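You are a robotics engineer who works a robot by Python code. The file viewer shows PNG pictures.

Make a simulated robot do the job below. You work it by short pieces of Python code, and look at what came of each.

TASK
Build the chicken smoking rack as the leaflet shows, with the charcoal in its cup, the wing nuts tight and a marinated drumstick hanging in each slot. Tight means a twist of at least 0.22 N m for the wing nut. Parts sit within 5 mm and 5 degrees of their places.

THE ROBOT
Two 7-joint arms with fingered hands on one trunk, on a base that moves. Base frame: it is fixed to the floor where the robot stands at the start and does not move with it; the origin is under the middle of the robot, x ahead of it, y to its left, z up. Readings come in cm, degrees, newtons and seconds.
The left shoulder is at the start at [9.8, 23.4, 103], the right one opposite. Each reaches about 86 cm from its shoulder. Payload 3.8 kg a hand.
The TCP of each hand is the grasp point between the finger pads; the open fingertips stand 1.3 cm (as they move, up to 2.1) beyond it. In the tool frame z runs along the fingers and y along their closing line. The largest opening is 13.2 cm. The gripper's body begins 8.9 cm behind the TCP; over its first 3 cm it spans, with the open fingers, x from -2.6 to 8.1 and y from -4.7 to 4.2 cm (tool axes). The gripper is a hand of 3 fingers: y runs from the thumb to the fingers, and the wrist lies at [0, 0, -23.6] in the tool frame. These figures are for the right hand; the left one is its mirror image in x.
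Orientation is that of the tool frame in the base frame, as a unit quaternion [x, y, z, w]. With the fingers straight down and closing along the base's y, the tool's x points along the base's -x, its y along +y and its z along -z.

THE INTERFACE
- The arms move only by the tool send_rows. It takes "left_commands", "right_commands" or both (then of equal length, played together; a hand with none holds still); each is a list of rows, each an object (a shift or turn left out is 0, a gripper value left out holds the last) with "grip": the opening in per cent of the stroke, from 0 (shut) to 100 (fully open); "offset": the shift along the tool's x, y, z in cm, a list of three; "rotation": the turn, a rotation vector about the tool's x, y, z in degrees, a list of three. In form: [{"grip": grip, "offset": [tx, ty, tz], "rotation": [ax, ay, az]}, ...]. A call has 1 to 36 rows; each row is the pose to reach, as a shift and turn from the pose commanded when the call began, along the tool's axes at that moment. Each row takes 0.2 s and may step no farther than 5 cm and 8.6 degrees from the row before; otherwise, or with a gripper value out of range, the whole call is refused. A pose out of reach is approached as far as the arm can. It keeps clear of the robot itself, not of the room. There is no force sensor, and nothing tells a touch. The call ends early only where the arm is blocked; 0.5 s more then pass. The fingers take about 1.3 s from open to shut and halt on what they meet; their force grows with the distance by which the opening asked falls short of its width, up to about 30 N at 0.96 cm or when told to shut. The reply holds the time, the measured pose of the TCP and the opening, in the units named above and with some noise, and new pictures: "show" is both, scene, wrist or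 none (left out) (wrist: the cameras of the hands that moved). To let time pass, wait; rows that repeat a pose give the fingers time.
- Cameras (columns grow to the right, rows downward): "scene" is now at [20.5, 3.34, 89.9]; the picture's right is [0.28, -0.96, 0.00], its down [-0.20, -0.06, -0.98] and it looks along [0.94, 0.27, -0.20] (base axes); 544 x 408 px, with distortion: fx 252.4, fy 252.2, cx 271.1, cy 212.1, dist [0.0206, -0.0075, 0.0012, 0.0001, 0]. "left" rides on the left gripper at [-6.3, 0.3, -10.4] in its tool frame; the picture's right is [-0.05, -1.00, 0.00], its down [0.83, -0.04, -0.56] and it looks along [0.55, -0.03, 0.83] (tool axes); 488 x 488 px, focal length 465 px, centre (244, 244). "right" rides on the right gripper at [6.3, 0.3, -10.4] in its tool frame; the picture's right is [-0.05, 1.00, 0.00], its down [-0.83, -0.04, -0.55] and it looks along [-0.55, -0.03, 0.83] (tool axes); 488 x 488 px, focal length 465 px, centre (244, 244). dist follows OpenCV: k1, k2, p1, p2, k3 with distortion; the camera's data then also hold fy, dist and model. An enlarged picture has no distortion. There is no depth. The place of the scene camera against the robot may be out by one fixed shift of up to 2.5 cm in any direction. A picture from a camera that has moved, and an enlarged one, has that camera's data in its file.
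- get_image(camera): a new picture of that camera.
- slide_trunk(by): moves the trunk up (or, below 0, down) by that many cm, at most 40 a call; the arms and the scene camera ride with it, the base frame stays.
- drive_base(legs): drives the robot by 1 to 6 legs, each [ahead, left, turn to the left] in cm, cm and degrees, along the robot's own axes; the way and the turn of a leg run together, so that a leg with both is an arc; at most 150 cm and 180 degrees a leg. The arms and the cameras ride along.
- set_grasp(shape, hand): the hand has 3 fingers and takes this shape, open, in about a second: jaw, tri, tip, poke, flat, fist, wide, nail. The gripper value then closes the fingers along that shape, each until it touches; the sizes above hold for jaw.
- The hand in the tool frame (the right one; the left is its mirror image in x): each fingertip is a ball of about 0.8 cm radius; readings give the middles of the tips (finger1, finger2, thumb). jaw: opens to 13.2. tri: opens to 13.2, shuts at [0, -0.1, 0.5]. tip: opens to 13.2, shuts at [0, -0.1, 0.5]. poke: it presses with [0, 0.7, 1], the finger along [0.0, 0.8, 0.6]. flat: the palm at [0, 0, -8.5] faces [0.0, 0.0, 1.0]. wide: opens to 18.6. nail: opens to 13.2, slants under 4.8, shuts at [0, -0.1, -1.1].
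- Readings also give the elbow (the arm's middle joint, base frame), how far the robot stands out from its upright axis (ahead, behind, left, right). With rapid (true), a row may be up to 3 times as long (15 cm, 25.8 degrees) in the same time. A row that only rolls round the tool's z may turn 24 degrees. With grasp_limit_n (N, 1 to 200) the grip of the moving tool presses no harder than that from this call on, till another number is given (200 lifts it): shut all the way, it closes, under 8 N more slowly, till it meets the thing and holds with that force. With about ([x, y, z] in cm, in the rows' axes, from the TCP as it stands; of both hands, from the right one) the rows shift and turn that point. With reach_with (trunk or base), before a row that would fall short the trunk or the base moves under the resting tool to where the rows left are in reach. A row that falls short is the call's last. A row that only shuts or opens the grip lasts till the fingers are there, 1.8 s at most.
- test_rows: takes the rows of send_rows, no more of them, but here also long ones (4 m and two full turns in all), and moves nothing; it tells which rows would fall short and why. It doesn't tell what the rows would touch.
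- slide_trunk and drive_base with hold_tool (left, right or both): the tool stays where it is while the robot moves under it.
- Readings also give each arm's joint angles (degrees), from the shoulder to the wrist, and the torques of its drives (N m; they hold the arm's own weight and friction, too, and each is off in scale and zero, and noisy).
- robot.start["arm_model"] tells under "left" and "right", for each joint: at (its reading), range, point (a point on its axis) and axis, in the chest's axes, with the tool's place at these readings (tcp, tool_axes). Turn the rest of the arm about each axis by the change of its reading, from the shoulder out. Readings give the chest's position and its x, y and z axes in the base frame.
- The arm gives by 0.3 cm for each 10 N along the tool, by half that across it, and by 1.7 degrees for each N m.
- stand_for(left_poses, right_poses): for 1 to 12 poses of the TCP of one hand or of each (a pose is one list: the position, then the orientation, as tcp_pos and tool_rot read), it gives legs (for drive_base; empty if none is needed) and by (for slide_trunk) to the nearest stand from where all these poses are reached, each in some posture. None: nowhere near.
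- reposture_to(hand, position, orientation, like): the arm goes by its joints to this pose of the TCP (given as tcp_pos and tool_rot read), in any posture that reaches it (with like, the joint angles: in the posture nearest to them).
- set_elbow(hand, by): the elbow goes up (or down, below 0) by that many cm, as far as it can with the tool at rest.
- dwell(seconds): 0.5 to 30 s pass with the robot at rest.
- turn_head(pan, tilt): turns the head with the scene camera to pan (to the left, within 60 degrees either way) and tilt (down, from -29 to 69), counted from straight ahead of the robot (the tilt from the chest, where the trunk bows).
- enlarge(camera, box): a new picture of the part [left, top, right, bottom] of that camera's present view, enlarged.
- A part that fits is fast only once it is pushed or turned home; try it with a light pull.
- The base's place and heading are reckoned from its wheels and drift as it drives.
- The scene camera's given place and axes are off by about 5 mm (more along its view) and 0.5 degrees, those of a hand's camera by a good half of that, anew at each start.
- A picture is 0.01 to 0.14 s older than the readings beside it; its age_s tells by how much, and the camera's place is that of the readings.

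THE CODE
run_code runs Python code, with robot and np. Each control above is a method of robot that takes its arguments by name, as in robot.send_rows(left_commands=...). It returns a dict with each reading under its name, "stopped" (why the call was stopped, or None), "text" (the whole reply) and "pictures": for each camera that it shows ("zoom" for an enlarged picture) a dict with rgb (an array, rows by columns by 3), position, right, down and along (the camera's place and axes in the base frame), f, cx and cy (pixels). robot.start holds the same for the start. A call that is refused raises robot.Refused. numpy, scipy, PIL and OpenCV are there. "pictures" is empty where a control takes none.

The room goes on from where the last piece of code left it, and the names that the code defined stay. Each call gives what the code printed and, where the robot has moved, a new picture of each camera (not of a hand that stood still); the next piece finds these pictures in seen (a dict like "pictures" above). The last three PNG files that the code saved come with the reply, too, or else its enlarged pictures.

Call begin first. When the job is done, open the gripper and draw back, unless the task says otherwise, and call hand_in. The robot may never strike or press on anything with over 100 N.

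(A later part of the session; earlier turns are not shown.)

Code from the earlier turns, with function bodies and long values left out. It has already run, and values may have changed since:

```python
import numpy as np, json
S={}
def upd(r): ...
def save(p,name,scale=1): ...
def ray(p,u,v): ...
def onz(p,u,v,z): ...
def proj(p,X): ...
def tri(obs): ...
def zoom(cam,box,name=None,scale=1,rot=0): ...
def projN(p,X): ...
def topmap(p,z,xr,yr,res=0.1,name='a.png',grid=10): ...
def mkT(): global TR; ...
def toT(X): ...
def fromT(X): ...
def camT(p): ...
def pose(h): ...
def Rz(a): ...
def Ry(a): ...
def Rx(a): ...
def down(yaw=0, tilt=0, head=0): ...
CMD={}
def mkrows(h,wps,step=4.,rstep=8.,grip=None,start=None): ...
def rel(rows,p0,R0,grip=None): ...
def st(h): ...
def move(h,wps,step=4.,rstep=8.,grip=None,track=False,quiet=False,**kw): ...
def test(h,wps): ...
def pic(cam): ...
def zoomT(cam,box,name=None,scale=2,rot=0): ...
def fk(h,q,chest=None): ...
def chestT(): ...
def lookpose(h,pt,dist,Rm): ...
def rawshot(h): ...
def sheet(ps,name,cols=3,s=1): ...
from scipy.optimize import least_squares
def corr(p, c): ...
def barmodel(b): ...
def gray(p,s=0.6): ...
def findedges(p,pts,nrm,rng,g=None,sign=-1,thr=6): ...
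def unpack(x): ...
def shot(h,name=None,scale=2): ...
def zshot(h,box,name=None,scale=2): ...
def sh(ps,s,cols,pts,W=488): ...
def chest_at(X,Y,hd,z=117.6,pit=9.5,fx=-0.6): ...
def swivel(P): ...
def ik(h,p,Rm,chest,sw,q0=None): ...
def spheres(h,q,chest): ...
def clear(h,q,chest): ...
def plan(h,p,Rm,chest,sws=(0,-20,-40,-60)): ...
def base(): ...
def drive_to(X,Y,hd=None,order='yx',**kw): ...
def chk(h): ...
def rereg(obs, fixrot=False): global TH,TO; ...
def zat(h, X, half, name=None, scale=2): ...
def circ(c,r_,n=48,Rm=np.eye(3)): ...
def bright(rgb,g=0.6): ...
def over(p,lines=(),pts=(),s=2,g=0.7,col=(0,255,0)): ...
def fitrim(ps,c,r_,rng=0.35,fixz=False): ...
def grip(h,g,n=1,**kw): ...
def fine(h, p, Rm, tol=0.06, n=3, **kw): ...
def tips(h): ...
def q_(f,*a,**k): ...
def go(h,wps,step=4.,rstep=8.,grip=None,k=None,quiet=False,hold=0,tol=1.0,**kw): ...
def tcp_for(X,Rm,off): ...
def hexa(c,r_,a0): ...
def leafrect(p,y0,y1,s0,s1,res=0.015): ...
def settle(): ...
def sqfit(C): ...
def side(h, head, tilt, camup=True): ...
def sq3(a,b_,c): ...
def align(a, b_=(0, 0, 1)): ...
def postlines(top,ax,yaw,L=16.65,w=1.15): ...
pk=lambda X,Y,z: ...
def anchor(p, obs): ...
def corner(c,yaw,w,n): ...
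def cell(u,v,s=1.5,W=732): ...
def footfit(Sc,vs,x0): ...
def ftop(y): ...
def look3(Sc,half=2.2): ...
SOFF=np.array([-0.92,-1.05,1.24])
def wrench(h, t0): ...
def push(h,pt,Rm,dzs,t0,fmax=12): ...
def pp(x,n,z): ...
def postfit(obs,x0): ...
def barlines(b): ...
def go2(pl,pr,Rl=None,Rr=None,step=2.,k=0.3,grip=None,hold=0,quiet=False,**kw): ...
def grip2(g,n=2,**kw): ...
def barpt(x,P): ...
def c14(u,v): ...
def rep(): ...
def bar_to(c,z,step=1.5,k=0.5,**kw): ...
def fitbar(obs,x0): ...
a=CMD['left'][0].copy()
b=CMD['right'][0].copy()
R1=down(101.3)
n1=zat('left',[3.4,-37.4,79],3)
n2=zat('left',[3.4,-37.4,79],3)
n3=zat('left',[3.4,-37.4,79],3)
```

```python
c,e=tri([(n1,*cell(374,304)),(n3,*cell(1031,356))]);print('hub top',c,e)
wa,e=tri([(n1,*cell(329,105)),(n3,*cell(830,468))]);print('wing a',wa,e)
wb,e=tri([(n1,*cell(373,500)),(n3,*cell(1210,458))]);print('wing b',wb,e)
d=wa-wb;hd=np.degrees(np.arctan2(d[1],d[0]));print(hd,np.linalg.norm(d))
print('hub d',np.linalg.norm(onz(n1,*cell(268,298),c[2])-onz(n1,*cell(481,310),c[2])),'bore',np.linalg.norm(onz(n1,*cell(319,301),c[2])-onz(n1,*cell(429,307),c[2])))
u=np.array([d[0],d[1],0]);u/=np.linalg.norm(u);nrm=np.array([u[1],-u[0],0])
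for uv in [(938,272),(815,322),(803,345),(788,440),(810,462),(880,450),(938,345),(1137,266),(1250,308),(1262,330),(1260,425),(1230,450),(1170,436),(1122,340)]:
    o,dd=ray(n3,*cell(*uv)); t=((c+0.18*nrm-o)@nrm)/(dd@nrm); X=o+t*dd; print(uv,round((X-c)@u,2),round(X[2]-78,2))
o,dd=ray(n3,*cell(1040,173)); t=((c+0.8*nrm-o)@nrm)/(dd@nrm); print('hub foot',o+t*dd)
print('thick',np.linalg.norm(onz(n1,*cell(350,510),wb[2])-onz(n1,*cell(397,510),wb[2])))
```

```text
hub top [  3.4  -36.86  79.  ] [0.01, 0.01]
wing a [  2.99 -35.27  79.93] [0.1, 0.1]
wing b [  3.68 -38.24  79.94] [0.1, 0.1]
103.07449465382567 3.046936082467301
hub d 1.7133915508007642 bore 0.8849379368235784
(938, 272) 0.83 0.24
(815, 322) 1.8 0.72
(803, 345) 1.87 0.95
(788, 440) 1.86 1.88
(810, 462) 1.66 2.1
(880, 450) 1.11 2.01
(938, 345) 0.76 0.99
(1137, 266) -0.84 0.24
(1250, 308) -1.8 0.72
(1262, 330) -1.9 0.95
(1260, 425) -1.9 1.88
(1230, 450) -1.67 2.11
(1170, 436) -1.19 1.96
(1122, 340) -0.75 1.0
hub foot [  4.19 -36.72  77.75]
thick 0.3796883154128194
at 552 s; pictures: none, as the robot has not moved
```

```python
N1=np.array([3.38,-36.83,78.0]); R1=down(103.1)
tg=N1-0.26*R1[:,1]
go('left',[([12,-37,88],down(60)),(tg+[1,0,8],R1)],grip=26)
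go('left',[(tg+[0,0,3.8],R1)],step=1.5)
p=zat('left',N1+[0,0,1],2.8); print(tips('left'),S['left_fingertips'])
def nutlines(c,hd,Rm=np.eye(3)):
    Q=Rm@Rz(hd); L=[circ(c+Q@[0,0,1.2],.855,Rm=Q),circ(c+Q@[0,0,1.2],.44,Rm=Q),circ(c,.855,Rm=Q)]
    w=np.array([[.85,0,.45],[1.8,0,.92],[1.9,0,1.15],[1.9,0,2.1],[1.67,0,2.3],[1.15,0,2.2],[.76,0,1.2]])
    for s in(1,-1):
        for t in(.19,-.19): L.append((w*[s,1,1]+[0,t,0])@Q.T+c)
    return L
sheet([over(p,nutlines(N1,103.1),s=1.5),over(p,nutlines(N1-[0,0,.2],103.1),s=1.5)],'a.png',2)
```

```text
left [  4.75 -36.78  85.99] err [ 0.12 -0.01 -0.01] 0.5 w 3.35 q [ 106   50 -114  137 -105   56  122] sw 59 {'leaf': 18.6, 'back': 41.5, 'side': 68.8}
left [  3.78 -36.72  81.83] err [0.14 0.05 0.03] 0.5 w 3.35 q [ 100   47 -116  135 -114   55  127] sw 59 {'leaf': 18.3, 'back': 40.5, 'side': 68.9}
[[  1.07 -36.12  81.21]
 [  1.57 -38.49  81.21]
 [  6.25 -36.11  81.37]] [[-1.2, 2.5, 0.6], [1.22, 2.56, 0.6], [-0.03, -2.54, 0.48]]
at 556 s; pictures: scene, left, a.png
```

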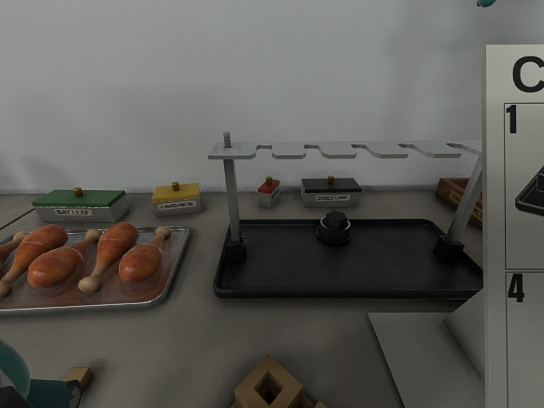

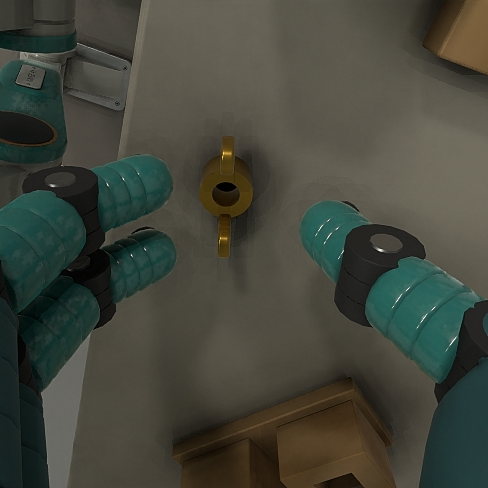

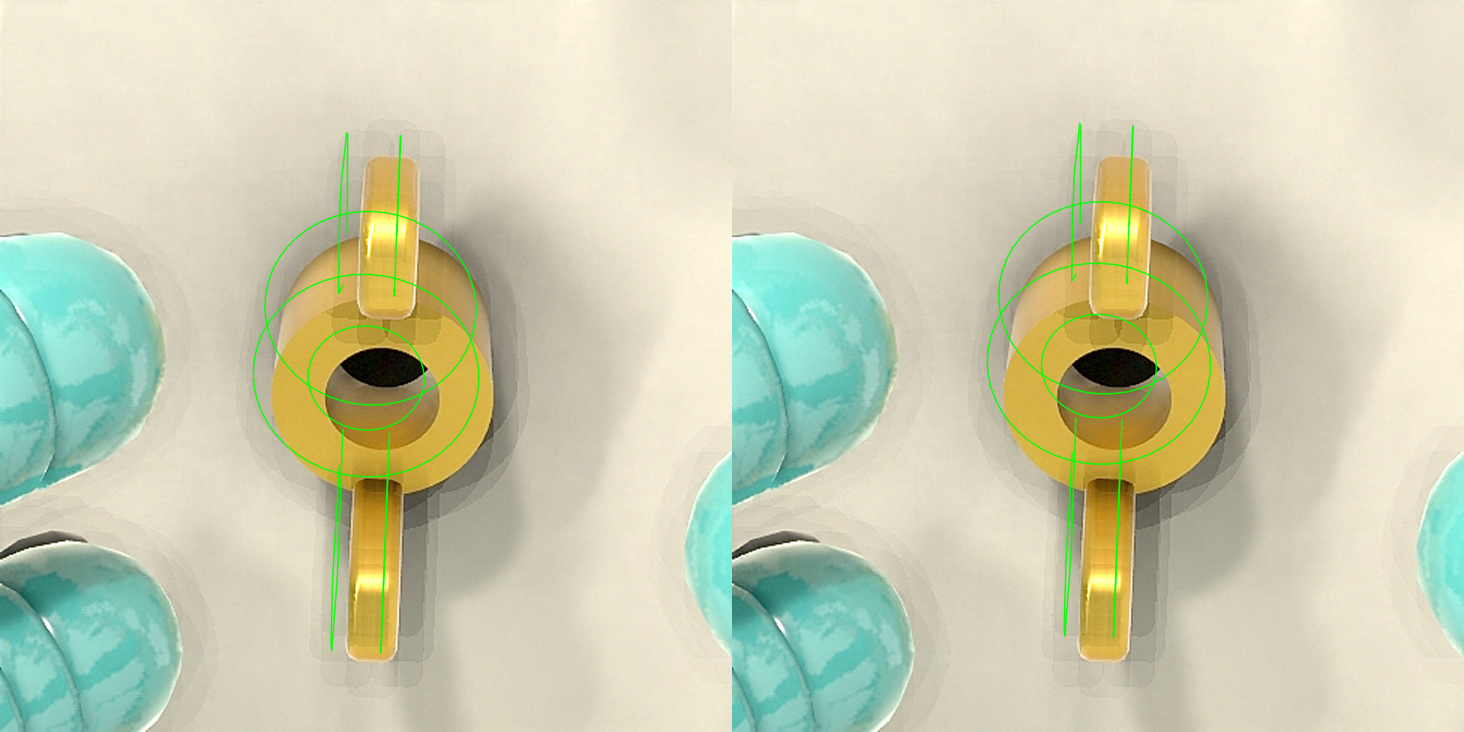

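```python
c=onz(p,*cell(382,398),79.2);print(c)
N1=np.array([c[0],c[1],78.0]); R1=down(102.6); tg=N1-0.26*R1[:,1]
t0=np.array(S['left_joint torques'])
go('left',[(tg+[0,0,2.4],R1)],step=0.7)
go('left',[(tg+[0,0,1.75],R1)],step=0.3,k=0.5)
print(wrench('left',t0).round(1),tips('left'))
p=zat('left',N1+[0,0,1],3.3)
sheet([over(p,nutlines(N1,102.6),s=1.5)],'a.png',1)
```

```text
[  3.54 -36.96  79.2 ]
left [  3.71 -36.93  80.44] err [-0.09 -0.03  0.04] 0.6 w 3.35 q [  98   46 -117  133 -115   54  126] sw 60 {'leaf': 18.0, 'back': 40.3, 'side': 68.7}
left [  3.79 -37.    79.75] err [-0.  -0.1  0. ] 0.3 w 3.35 q [  97   45 -117  132 -116   54  126] sw 60 {'leaf': 17.9, 'back': 40.2, 'side': 68.7}
[-0.4  0.6  1.9] [[  1.09 -36.37  79.16]
 [  1.55 -38.75  79.16]
 [  6.26 -36.43  79.26]]
at 558 s; pictures: scene, left, a.png
```

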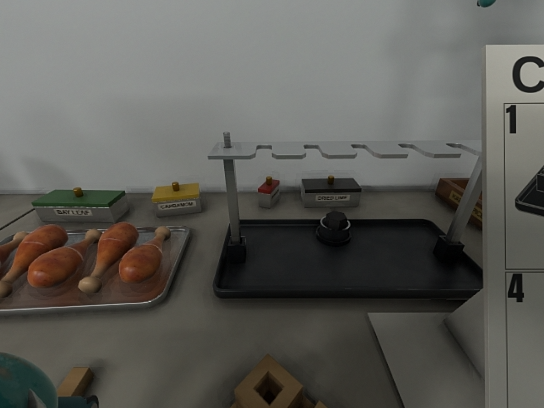

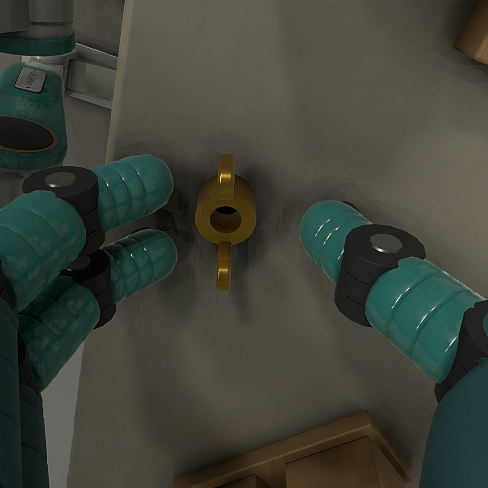

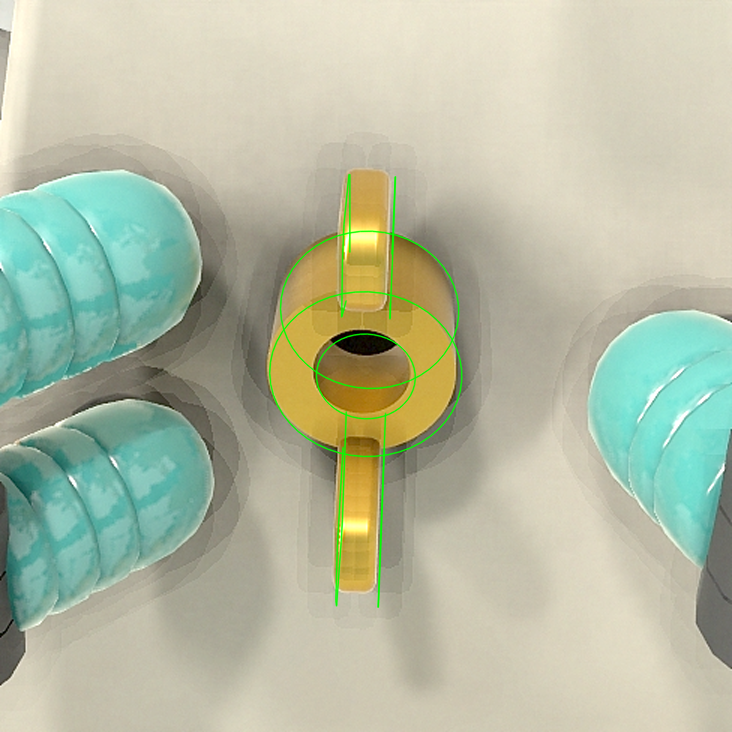

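```python
t0=np.array(S['left_joint torques']); pt=CMD['left'][0].copy()
dz=push('left',pt,CMD['left'][1],[0.15,0.3,0.45],t0,fmax=3)
print(tips('left'))
```

```text
0.15 [  3.8  -36.95  79.49] [ 0.01  0.01 -0.11] [ 0.  1. -0.] 3.35
0.3 [  3.64 -36.94  79.5 ] [-0.15  0.01  0.05] [-0.  1.  3.] 3.35
0.45 [  3.64 -36.95  79.48] [-0.16  0.01  0.18] [0. 1. 5.] 3.37
[[  0.91 -36.33  78.92]
 [  1.47 -38.7   78.97]
 [  6.11 -36.37  78.99]]
at 560 s; pictures: scene
```

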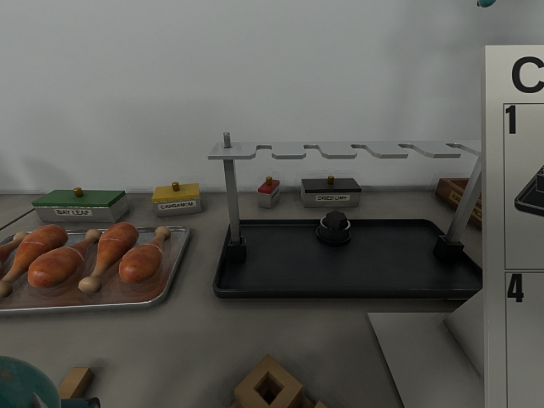

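```python
go('left',[(pt-[0,0,0.18],CMD['left'][1])],k=0,step=.2)
grip('left',18,2,grasp_limit_n=5); print(S['left_grip_width'],S['left_fingertips'])
grip('left',0,3,grasp_limit_n=5); print(S['left_grip_width'],S['left_fingertips'],pose('left')[0])
p=zat('left',N1+[0,0,1],3.3)
sheet([over(p,nutlines(N1,102.6),s=1.5)],'a.png',1)
```

```text
left [  3.57 -36.84  79.56] err [-0.22  0.11 -0.01] 0.1 w 3.42 q [  96   45 -117  132 -116   55  126] sw 60 {'leaf': 17.9, 'back': 40.2, 'side': 68.7}
2.4 [[-1.16, 2.01, 0.51], [1.24, 1.97, 0.55], [0.01, -1.99, 0.39]]
0.84 [[-1.25, 1.32, 0.53], [1.17, 1.19, 0.48], [0.02, -1.34, 0.37]] [  3.58 -36.85  79.55]
at 563 s; pictures: scene, left, a.png
```

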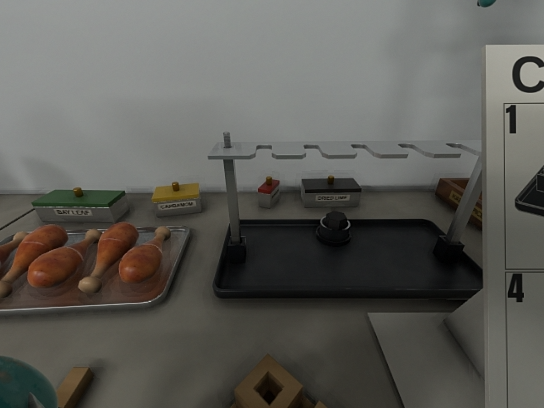

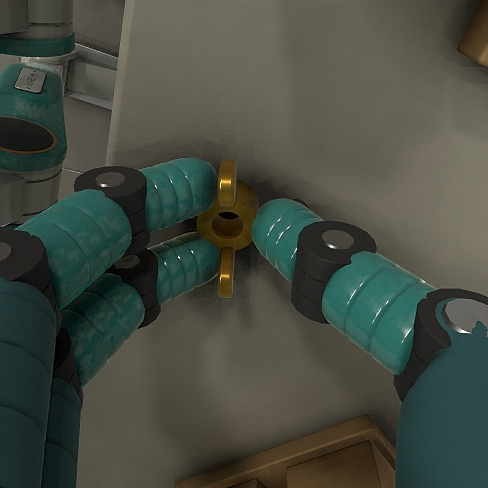

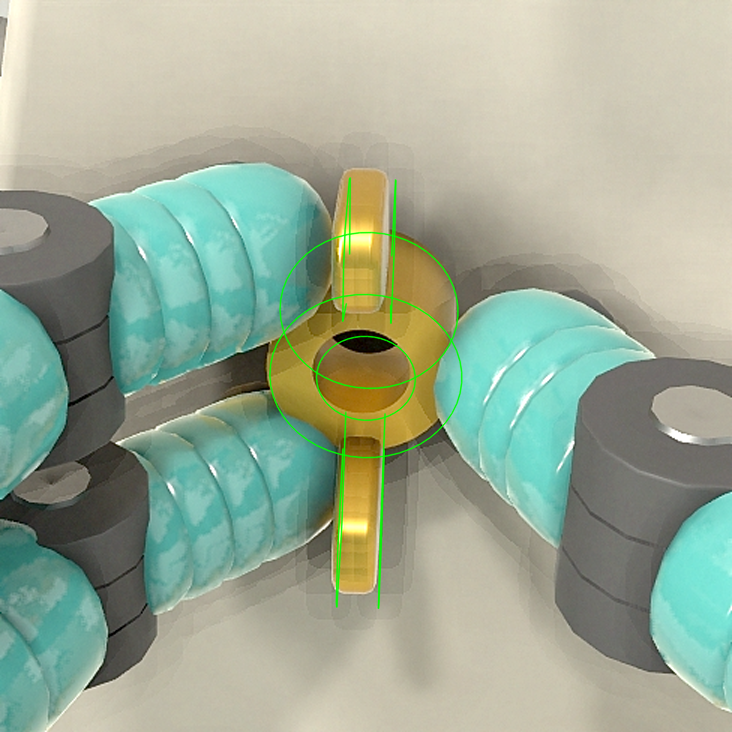

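```python
grip('left',0,2,grasp_limit_n=10); print(S['left_grip_width'],S['left_fingertips'])
P0,R0_=pose('left'); pa=zat('left',N1+[0,0,1],3.3)
NOFF=R0_.T@(np.array([N1[0]-0.03,N1[1]+0.03,78.0])-P0); print(NOFF)
go('left',[(pt+[0,0,3],R1)],step=0.5)
P,Rm=pose('left'); pb=zat('left',P+Rm@NOFF+[0,0,1],3.3)
sheet([over(pa,nutlines(P0+R0_@NOFF,102.6),s=1.5),over(pb,nutlines(P+Rm@NOFF,102.6),s=1.5)],'a.png',2);print(S['left_grip_width'],S['left_fingertips'])
```

```text
0.73 [[-1.23, 1.4, 0.56], [1.17, 1.19, 0.48], [0.01, -1.17, 0.43]]
[0.07 0.07 1.56]
left [  3.83 -36.74  82.68] err [ 0.04  0.22 -0.07] 0.2 w 0.76 q [ 101   48 -116  135 -112   55  125] sw 59 {'leaf': 18.4, 'back': 40.7, 'side': 68.8}
0.76 [[-1.21, 1.32, 0.5], [1.17, 1.19, 0.48], [0.01, -1.17, 0.43]]
at 565 s; pictures: scene, left, a.png
```

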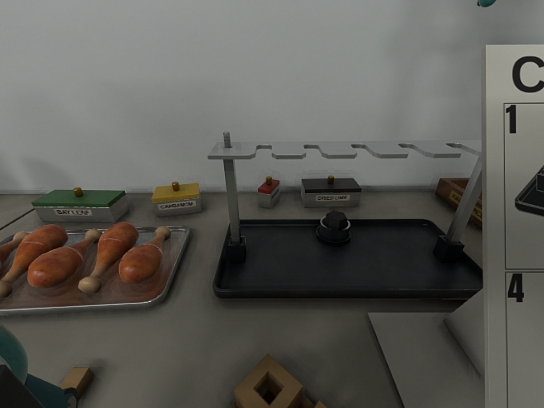

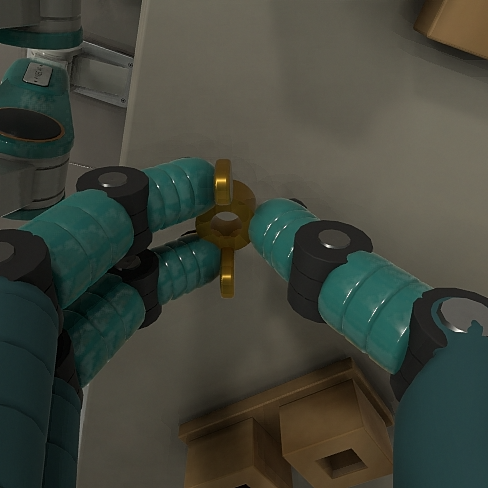

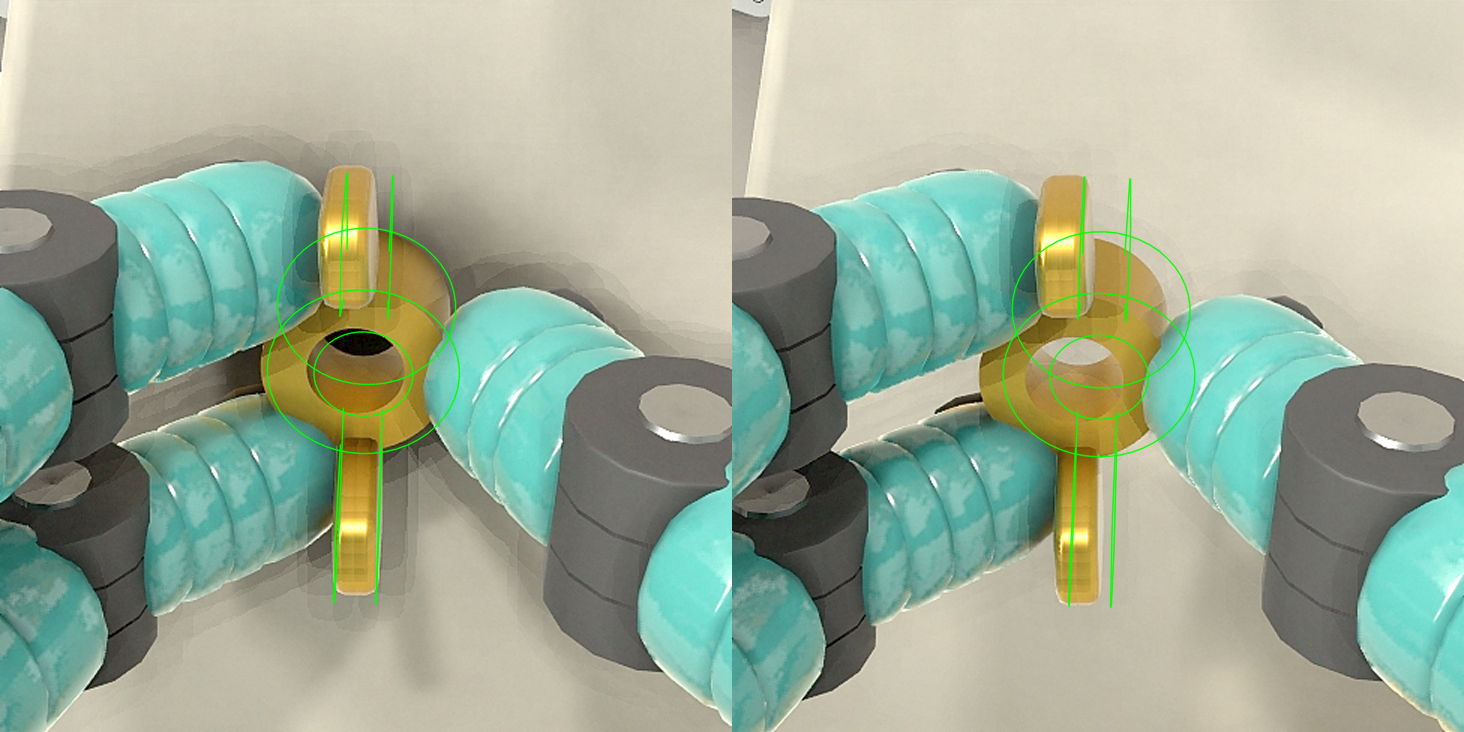

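```python
NP=np.array([[0,0,1.2],[0.76,0,1.2],[1.85,0,0.95],[-1.83,0,2.22],[-0.78,0,1.22],[-0.44,0,0],[0,.855,1.2]])
def fitnut(p,uvs,x0,idx=None):
    idx=range(len(uvs)) if idx is None else idx
    def f(x):
        Q=Rx(x[3])@Ry(x[4])@Rz(x[5]); return np.concatenate([proj(p,x[:3]+Q@NP[i])-cell(*uv) for i,uv in zip(idx,uvs)]+[[(x[2]-x0[2])*10]])
    s=least_squares(f,x0); print(s.x,np.round(s.fun,1)); return s.x
x=fitnut(pb,[(1074,382),(1065,317),(1064,176),(1077,603),(1078,449),(1081,365)],np.r_[P+Rm@NOFF,0,0,102.6])
x_=fitnut(p,[(363,372),(362,312),(365,169),(354,593),(358,437),(366,352)],np.r_[N1,0,0,102.6])
upd(robot.dwell(seconds=3))
P,Rm=pose('left'); pc=zat('left',P+Rm@NOFF+[0,0,1],3.3)
sheet([over(pb,nutlines(x[:3],x[5],Rx(x[3])@Ry(x[4])),s=1.5),over(pc,nutlines(x[:3],x[5],Rx(x[3])@Ry(x[4])),s=1.5)],'a.png',2);print(S['left_grip_width'],S['left_fingertips'])
```

```text
[  3.65 -37.19  80.76  -2.29  -1.91 107.25] [-0.9 -0.5  2.  -6.7 -0.9  3.7  0.2  2.7 -0.7  3.3  0.3 -2.3 -3.6]
[  3.56 -37.14  77.6    0.23  -0.94 103.34] [-1.3  0.4  0.2 -8.   0.2  4.  -0.3  2.5  1.3  4.4 -0.1 -3.1 -4. ]
0.76 [[-1.21, 1.32, 0.5], [1.17, 1.19, 0.48], [0.01, -1.17, 0.43]]
at 568 s; pictures: scene, a.png
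```

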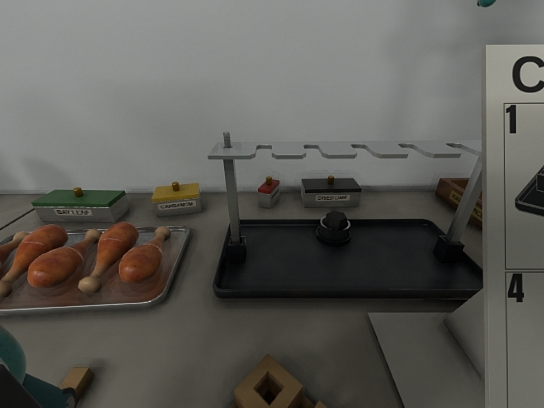

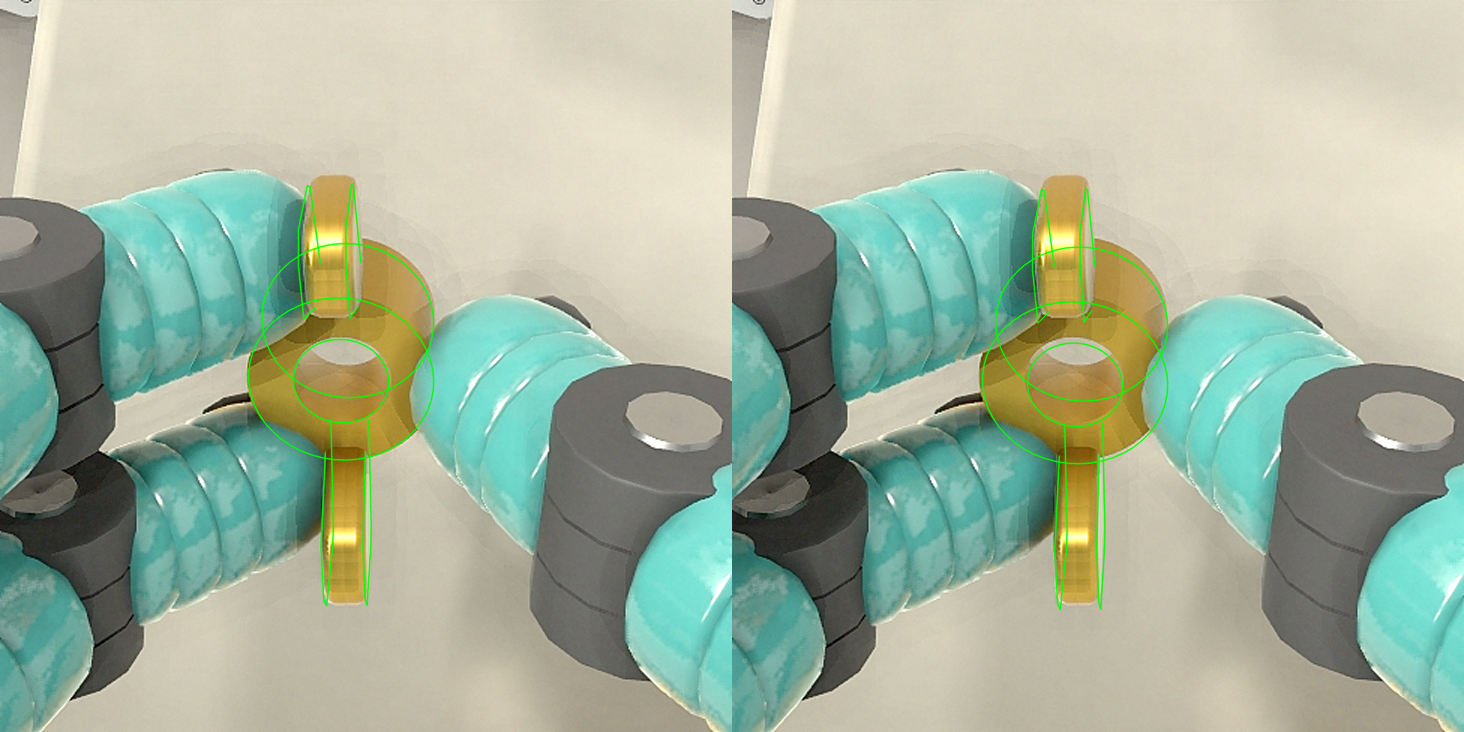

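```python
NOFF=Rm.T@np.array([-0.23,-0.24,-1.52]); print(NOFF)
TL=np.array([31.12,-43.54,97.15])
go('left',[([6,-36.8,95],R1),([15,-38,104],R1),(TL+[0,0,7],down(110))])
go('left',[(tcp_for(TL+[0,0,2.6],down(110),NOFF),down(110))],step=1.5)
v1=zat('left',TL+[0,0,1.5],3); print(pose('left')[0]+pose('left')[1]@NOFF)
go('left',[(tcp_for(TL+[0,0,2.6],down(195),NOFF),down(195))],step=1.5,k=0.5)
v2=zat('left',TL+[0,0,1.5],3); print(pose('left')[0]+pose('left')[1]@NOFF)
sheet([over(v,[circ(TL,0.3),circ(TL-[0,0,1.7],.515)],s=1.5) for v in(v1,v2)],'a.png',2)
```

```text
[0.19 0.27 1.52]
left [ 31.06 -43.53 104.19] err [-0.06  0.01  0.04] 0.3 w 0.76 q [ 116   37 -100   70  -62   80   72] sw 61 {'leaf': 17.5, 'back': 20.0, 'side': 62.1}
left [ 31.26 -43.36 101.36] err [-0.05 -0.09  0.09] 0.4 w 0.76 q [ 114   36 -100   71  -63   77   72] sw 61 {'leaf': 17.1, 'back': 19.7, 'side': 62.3}
[ 31.08 -43.63  99.84]
left [ 30.79 -43.39 101.22] err [-0.08 -0.06 -0.05] 0.3 w 0.67 q [ 121   36 -112   73  -53   70  154] sw 49 {'leaf': 16.3, 'back': 19.6, 'side': 62.3}
[ 31.04 -43.61  99.7 ]
at 575 s; pictures: scene, left, a.png
```

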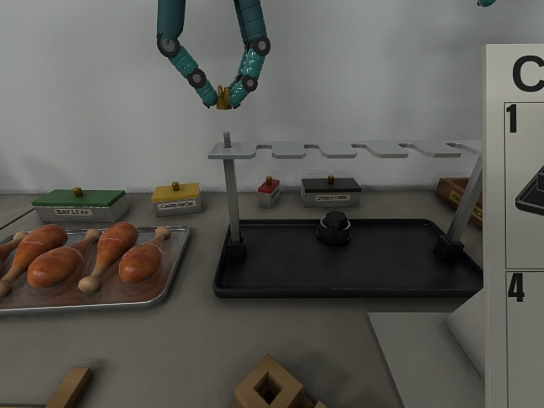

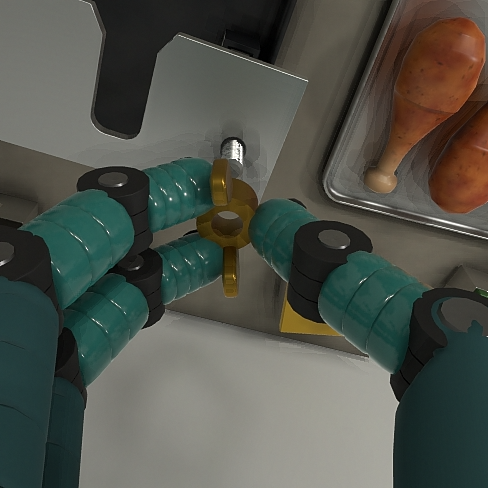

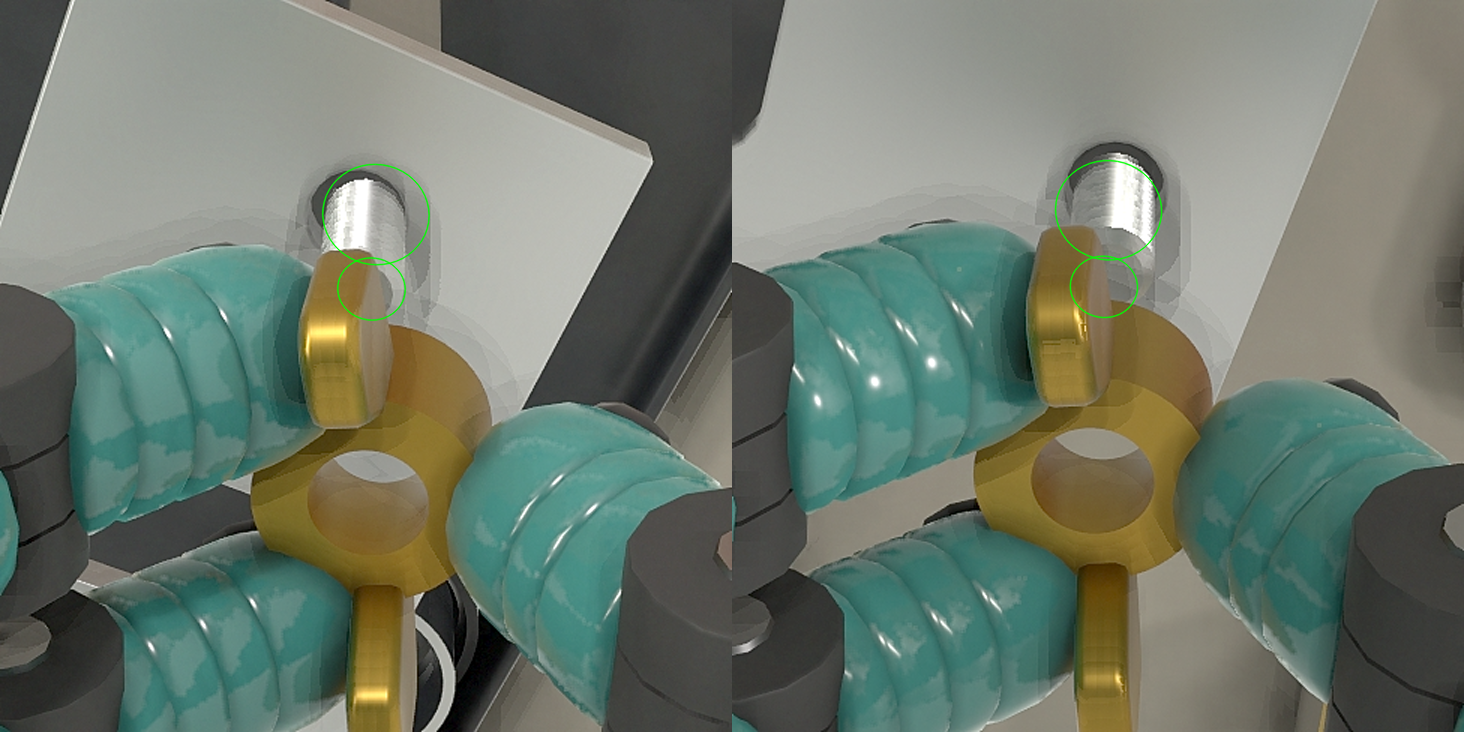

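```python
P,Rm=pose('left')
x=fitnut(v2,[(1092,480),(1066,406),(1071,226),(1106,735),(1102,563),(1100,459)],np.r_[P+Rm@NOFF,0,0,199])
def szat(X,half):
    p=camT(robot.get_image(camera='scene')['pictures']['scene']); X=np.array(X)+SOFF
    uv=proj(p,X); d=(X-p['position'])@p['along']; s=max(half*p['f']/d,12); H,W=p['rgb'].shape[:2]
    return camT(zoom('scene',[round(uv[0]-s*W/H),round(uv[1]-s),round(uv[0]+s*W/H),round(uv[1]+s)]))
s1=szat(TL+[0,0,1.5],4); r1=zat('right',TL+[0,0,1.5],4)
vl=[[TL-[0,0,3],TL+[0,0,6]]]
sheet([over(s1,[np.array(vl[0])+SOFF],s=1.8),over(r1,vl,s=1.5)],'a.png',2)
```

```text
[  29.84  -43.79  103.43  -40.22 -120.4   143.46] [  -3.9  -88.     6.8  -45.2   -3.1   92.6   -0.    95.3   -2.7 -138.2
    3.    79.3   37.3]
at 575 s; pictures: a.png
```

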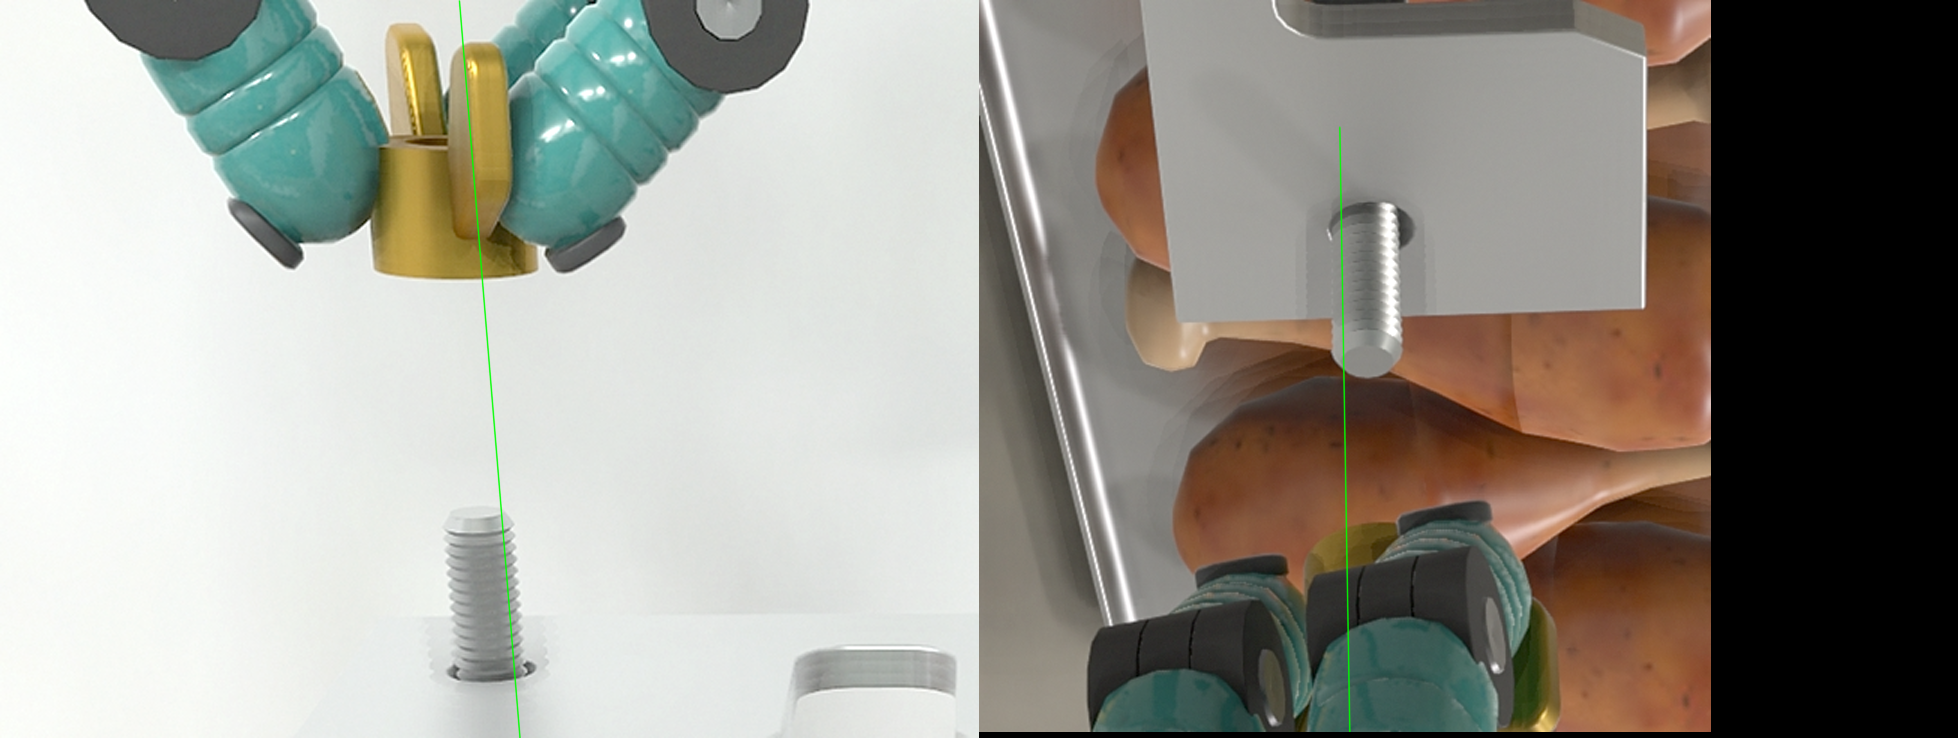

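```python
x=fitnut(v2,[(1092,480),(1066,406),(1071,226),(1106,731),(1102,563),(1100,459)],np.r_[P+Rm@NOFF,0,0,199])
x1=fitnut(v1,[(368,503),(343,429),(342,250),(385,731),(378,586),(380,483)],np.r_[31.08,-43.63,99.84,0,0,115])
print('hub bottom by bore', onz(v2,*cell(1100,459),99.7), 'top',onz(v2,*cell(1092,480),100.9))
print('hole',onz(v1,*cell(358,213),95.4),onz(v2,*cell(1117,186),95.4),tri([(v1,*cell(358,213)),(v2,*cell(1117,186))]))
print('tip',tri([(v1,*cell(366,288)),(v2,*cell(1108,284))]))
print(onz(r1,*cell(1367-979,356),97.15))
```

```text
[ 31.48 -43.46  98.71   1.77  -2.93 202.63] [ -2.3  -2.6   8.2 -12.5  -4.2   8.1   0.1   9.6  -2.4   0.4   0.5  -2.7
 -10. ]
[ 31.49 -44.31  98.27  -4.2   -3.9  119.07] [ -2.1  -5.4   6.5 -14.1  -3.5   9.5   0.1  16.   -1.   -3.4  -0.1  -1.8
 -15.7]
hub bottom by bore [ 31.36 -43.42  99.7 ] top [ 30.84 -43.6  100.9 ]
hole [ 30.96 -43.61  95.4 ] [ 30.87 -43.53  95.4 ] (array([ 30.91, -43.56,  95.45]), [0.06, 0.06])
tip (array([ 31.06, -43.52,  97.21]), [0.01, 0.01])
[ 30.85 -43.43  97.15]
at 575 s; pictures: none, as the robot has not moved
```

```python
NOFF=Rm.T@(np.array([30.96,-43.55,99.7])-P); print(NOFF)
TL=np.array([30.98,-43.54,97.15])
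LEAN=Rm.T@Rx(-2.5)@Ry(1.5)@Rm   # tool-side correction
Rn=down(195)@LEAN
go('left',[(tcp_for(TL+[0,0,0.55],Rn,NOFF),Rn)],step=0.7,k=0.5)
P,Rm=pose('left');print(P+Rm@NOFF)
s1=szat(TL+[0,0,0.8],3); v2=zat('left',TL+[0,0,1],2.6)
sheet([over(s1,[np.array(vl[0])+SOFF],s=1.8),over(v2,[circ(TL,0.3),circ(TL-[0,0,1.7],.515)],s=1.5)],'a.png',2)
```

```text
[0.12 0.19 1.52]
left [ 30.86 -43.37  99.3 ] err [ 0.01 -0.05  0.08] 0.2 w 0.67 q [ 118   36 -112   72  -52   68  152] sw 51 {'leaf': 16.1, 'back': 19.2, 'side': 62.6}
[ 30.99 -43.6   97.78]
at 576 s; pictures: scene, left, a.png
```

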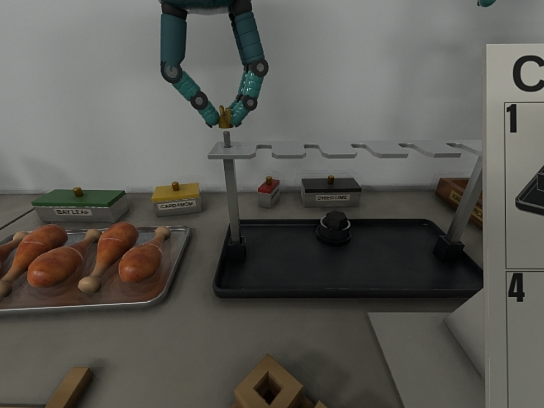

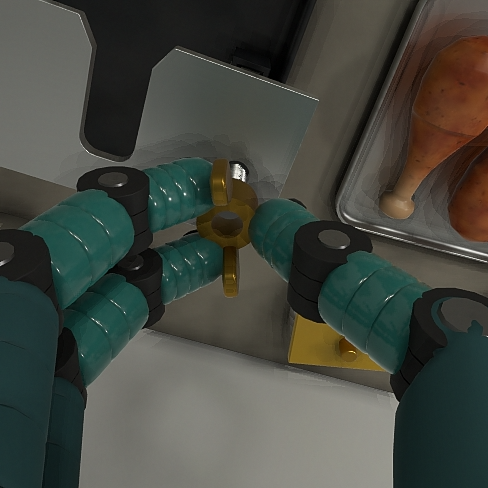

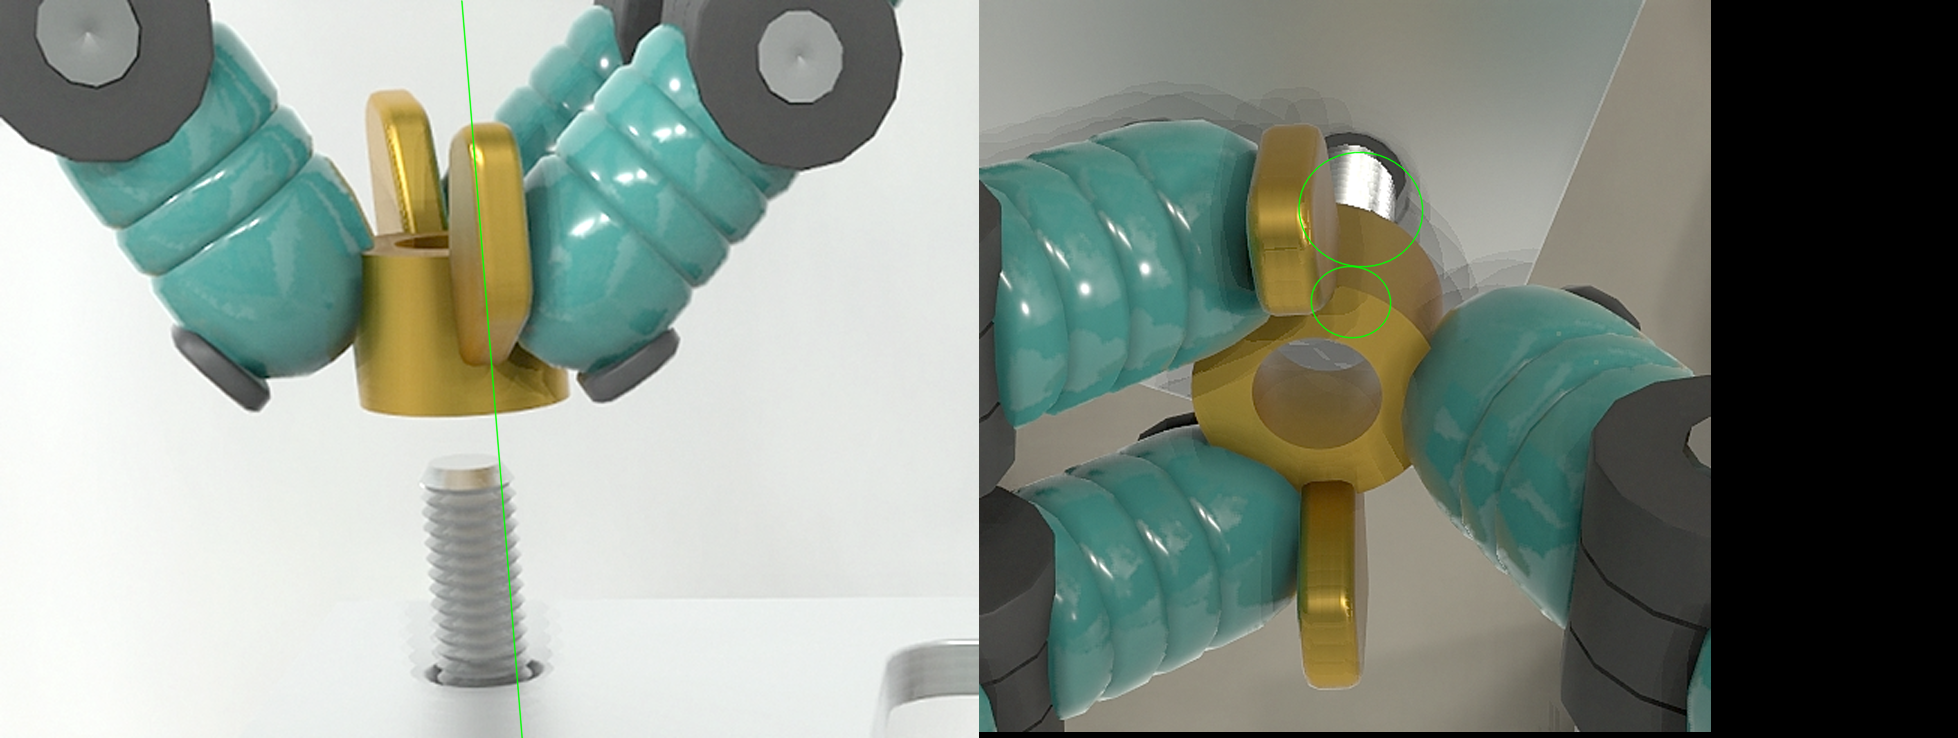

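```python
u=np.array([np.cos(np.radians(195)),np.sin(np.radians(195)),0])
print('nut',onz(v2,*cell(1326-979,371),97.7)+0.44*u,' by near rim',onz(v2,*cell(1340-979,203),97.7)-0.86*u)
print('hole',onz(v2,*cell(1350-979,133),95.45)-0.515*u)
r1=zat('right',TL+[0,0,0.5],3)
sheet([over(r1,vl,s=1.5,g=0.6)],'a.png',1)
```

```text
nut [ 30.88 -43.71  97.7 ]  by near rim [ 30.82 -43.67  97.7 ]
hole [ 30.86 -43.69  95.45]
at 576 s; pictures: a.png
```

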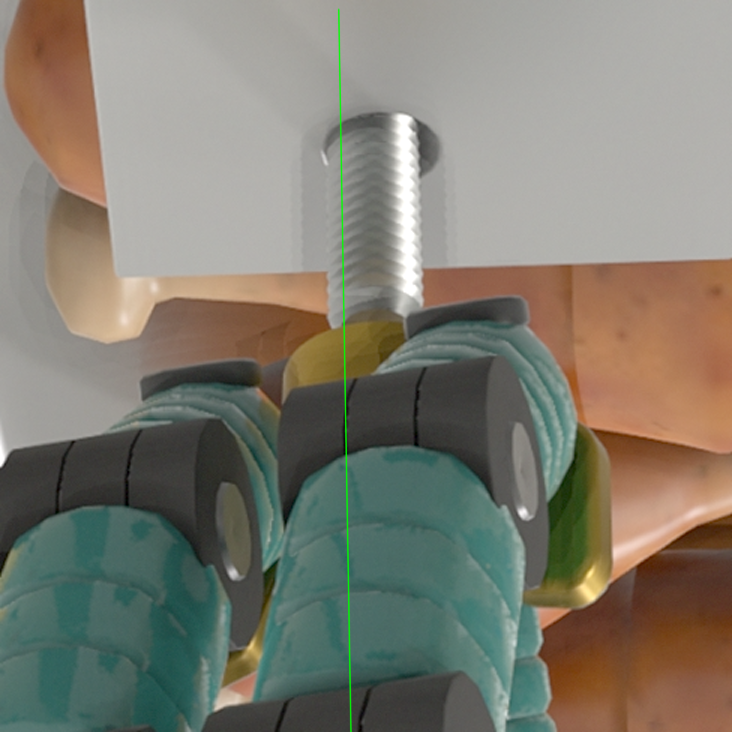

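```python
t0=np.array(S['left_joint torques']); pt=CMD['left'][0]+[0.09,0.02,0]; Rn=CMD['left'][1]
dz=push('left',pt,Rn,[0.35,0.55,0.7,0.85],t0,fmax=2.5)
def look1(h='left',T=None):
    T=TL if T is None else T
    s1=szat(T+[0,0,0.3],3); v2=zat(h,T+[0,0,1],2.6)
    sheet([over(s1,[],s=1.8),over(v2,[],s=1.5)],'a.png',2)
look1(); print(S['left_fingertips'])
```

```text
0.35 [ 30.81 -43.32  98.86] [-0.14  0.   -0.05] [ 0. -1. -1.] 0.67
0.55 [ 30.96 -43.17  98.68] [ 0.02  0.16 -0.03] [ 0. -0.  0.] 0.67
0.7 [ 30.91 -43.26  98.57] [-0.03  0.07  0.01] [-0.  0.  1.] 0.67
0.85 [ 31.02 -43.17  98.36] [ 0.08  0.16 -0.05] [ 0. -0. -1.] 0.67
[[-1.29, 1.22, 0.5], [1.09, 1.05, 0.56], [0.03, -1.23, 0.41]]
at 578 s; pictures: scene, left, a.png
```

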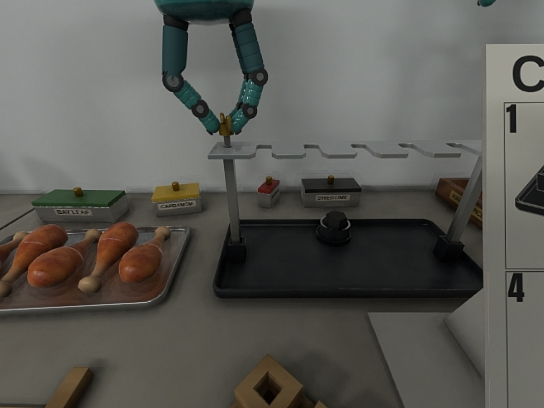

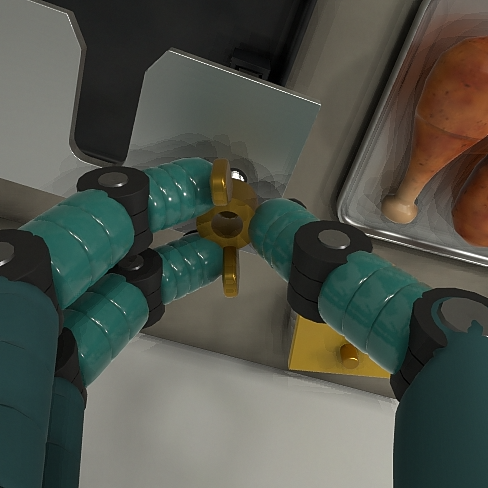

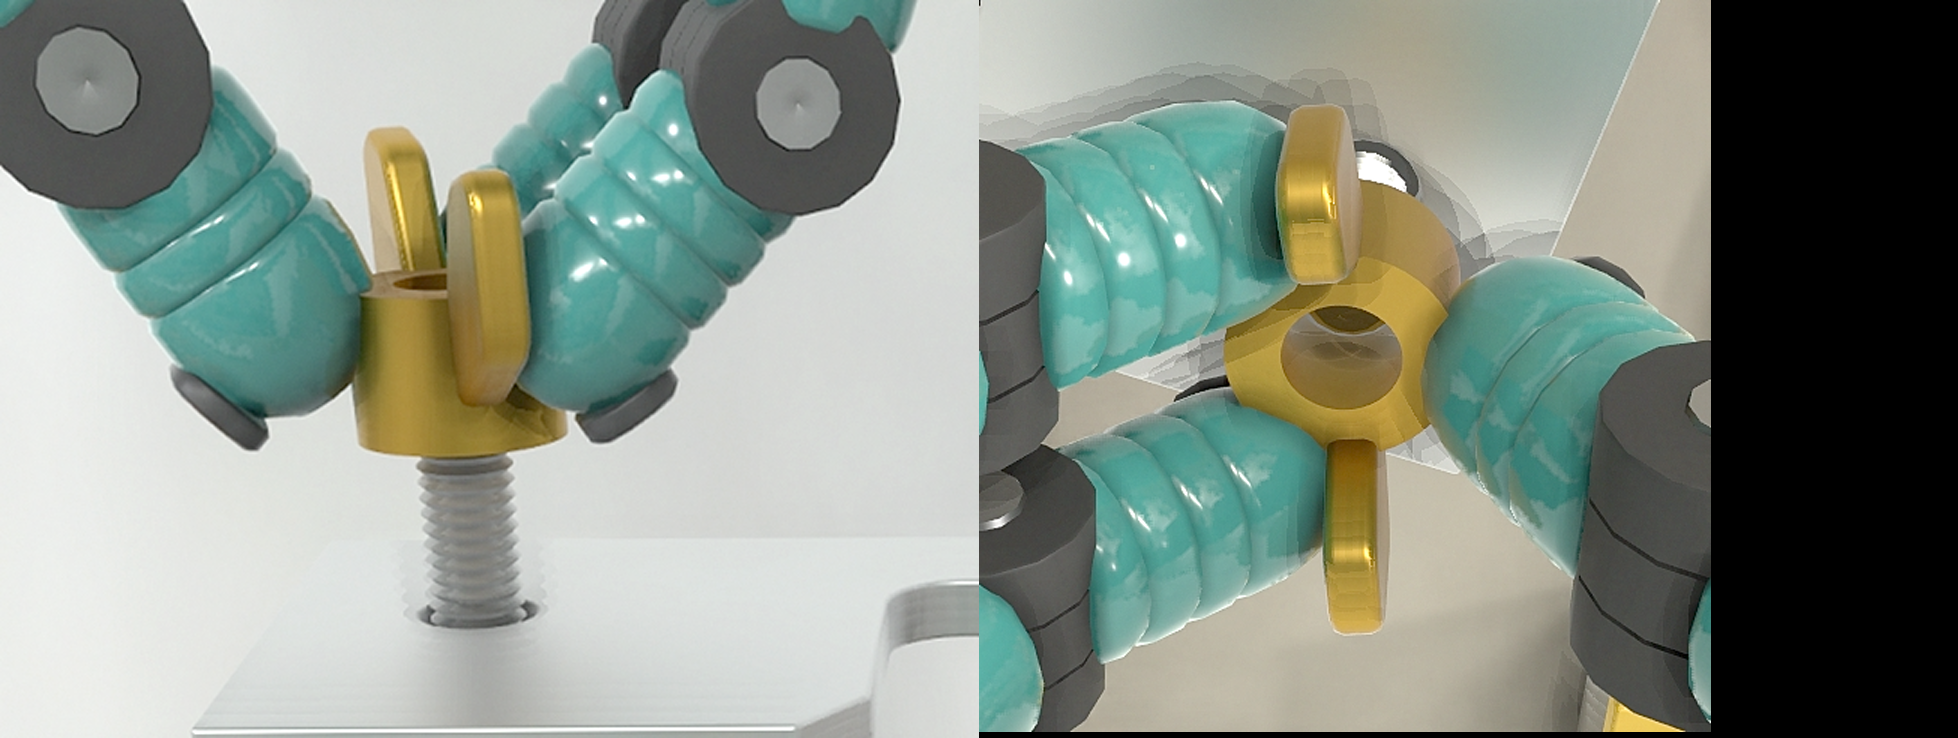

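```python
dz=push('left',pt,Rn,[1.0,1.15,1.3],t0,fmax=2.5)
look1(); print(S['left_fingertips'],S['left_joint torques'])
```

```text
1.0 [ 30.96 -43.17  98.27] [0.02 0.16 0.01] [ 1. -0. -0.] 0.67
1.15 [ 31.04 -43.1   98.14] [0.1  0.22 0.03] [-0.  0.  0.] 0.67
1.3 [ 31.01 -43.25  98.07] [0.06 0.07 0.11] [-0.  0.  1.] 0.67
[[-1.29, 1.22, 0.5], [1.09, 1.05, 0.56], [0.03, -1.23, 0.41]] [17.09, 4.72, 4.63, -3.48, 0.05, -0.16, -0.01]
at 580 s; pictures: scene, left, a.png
```

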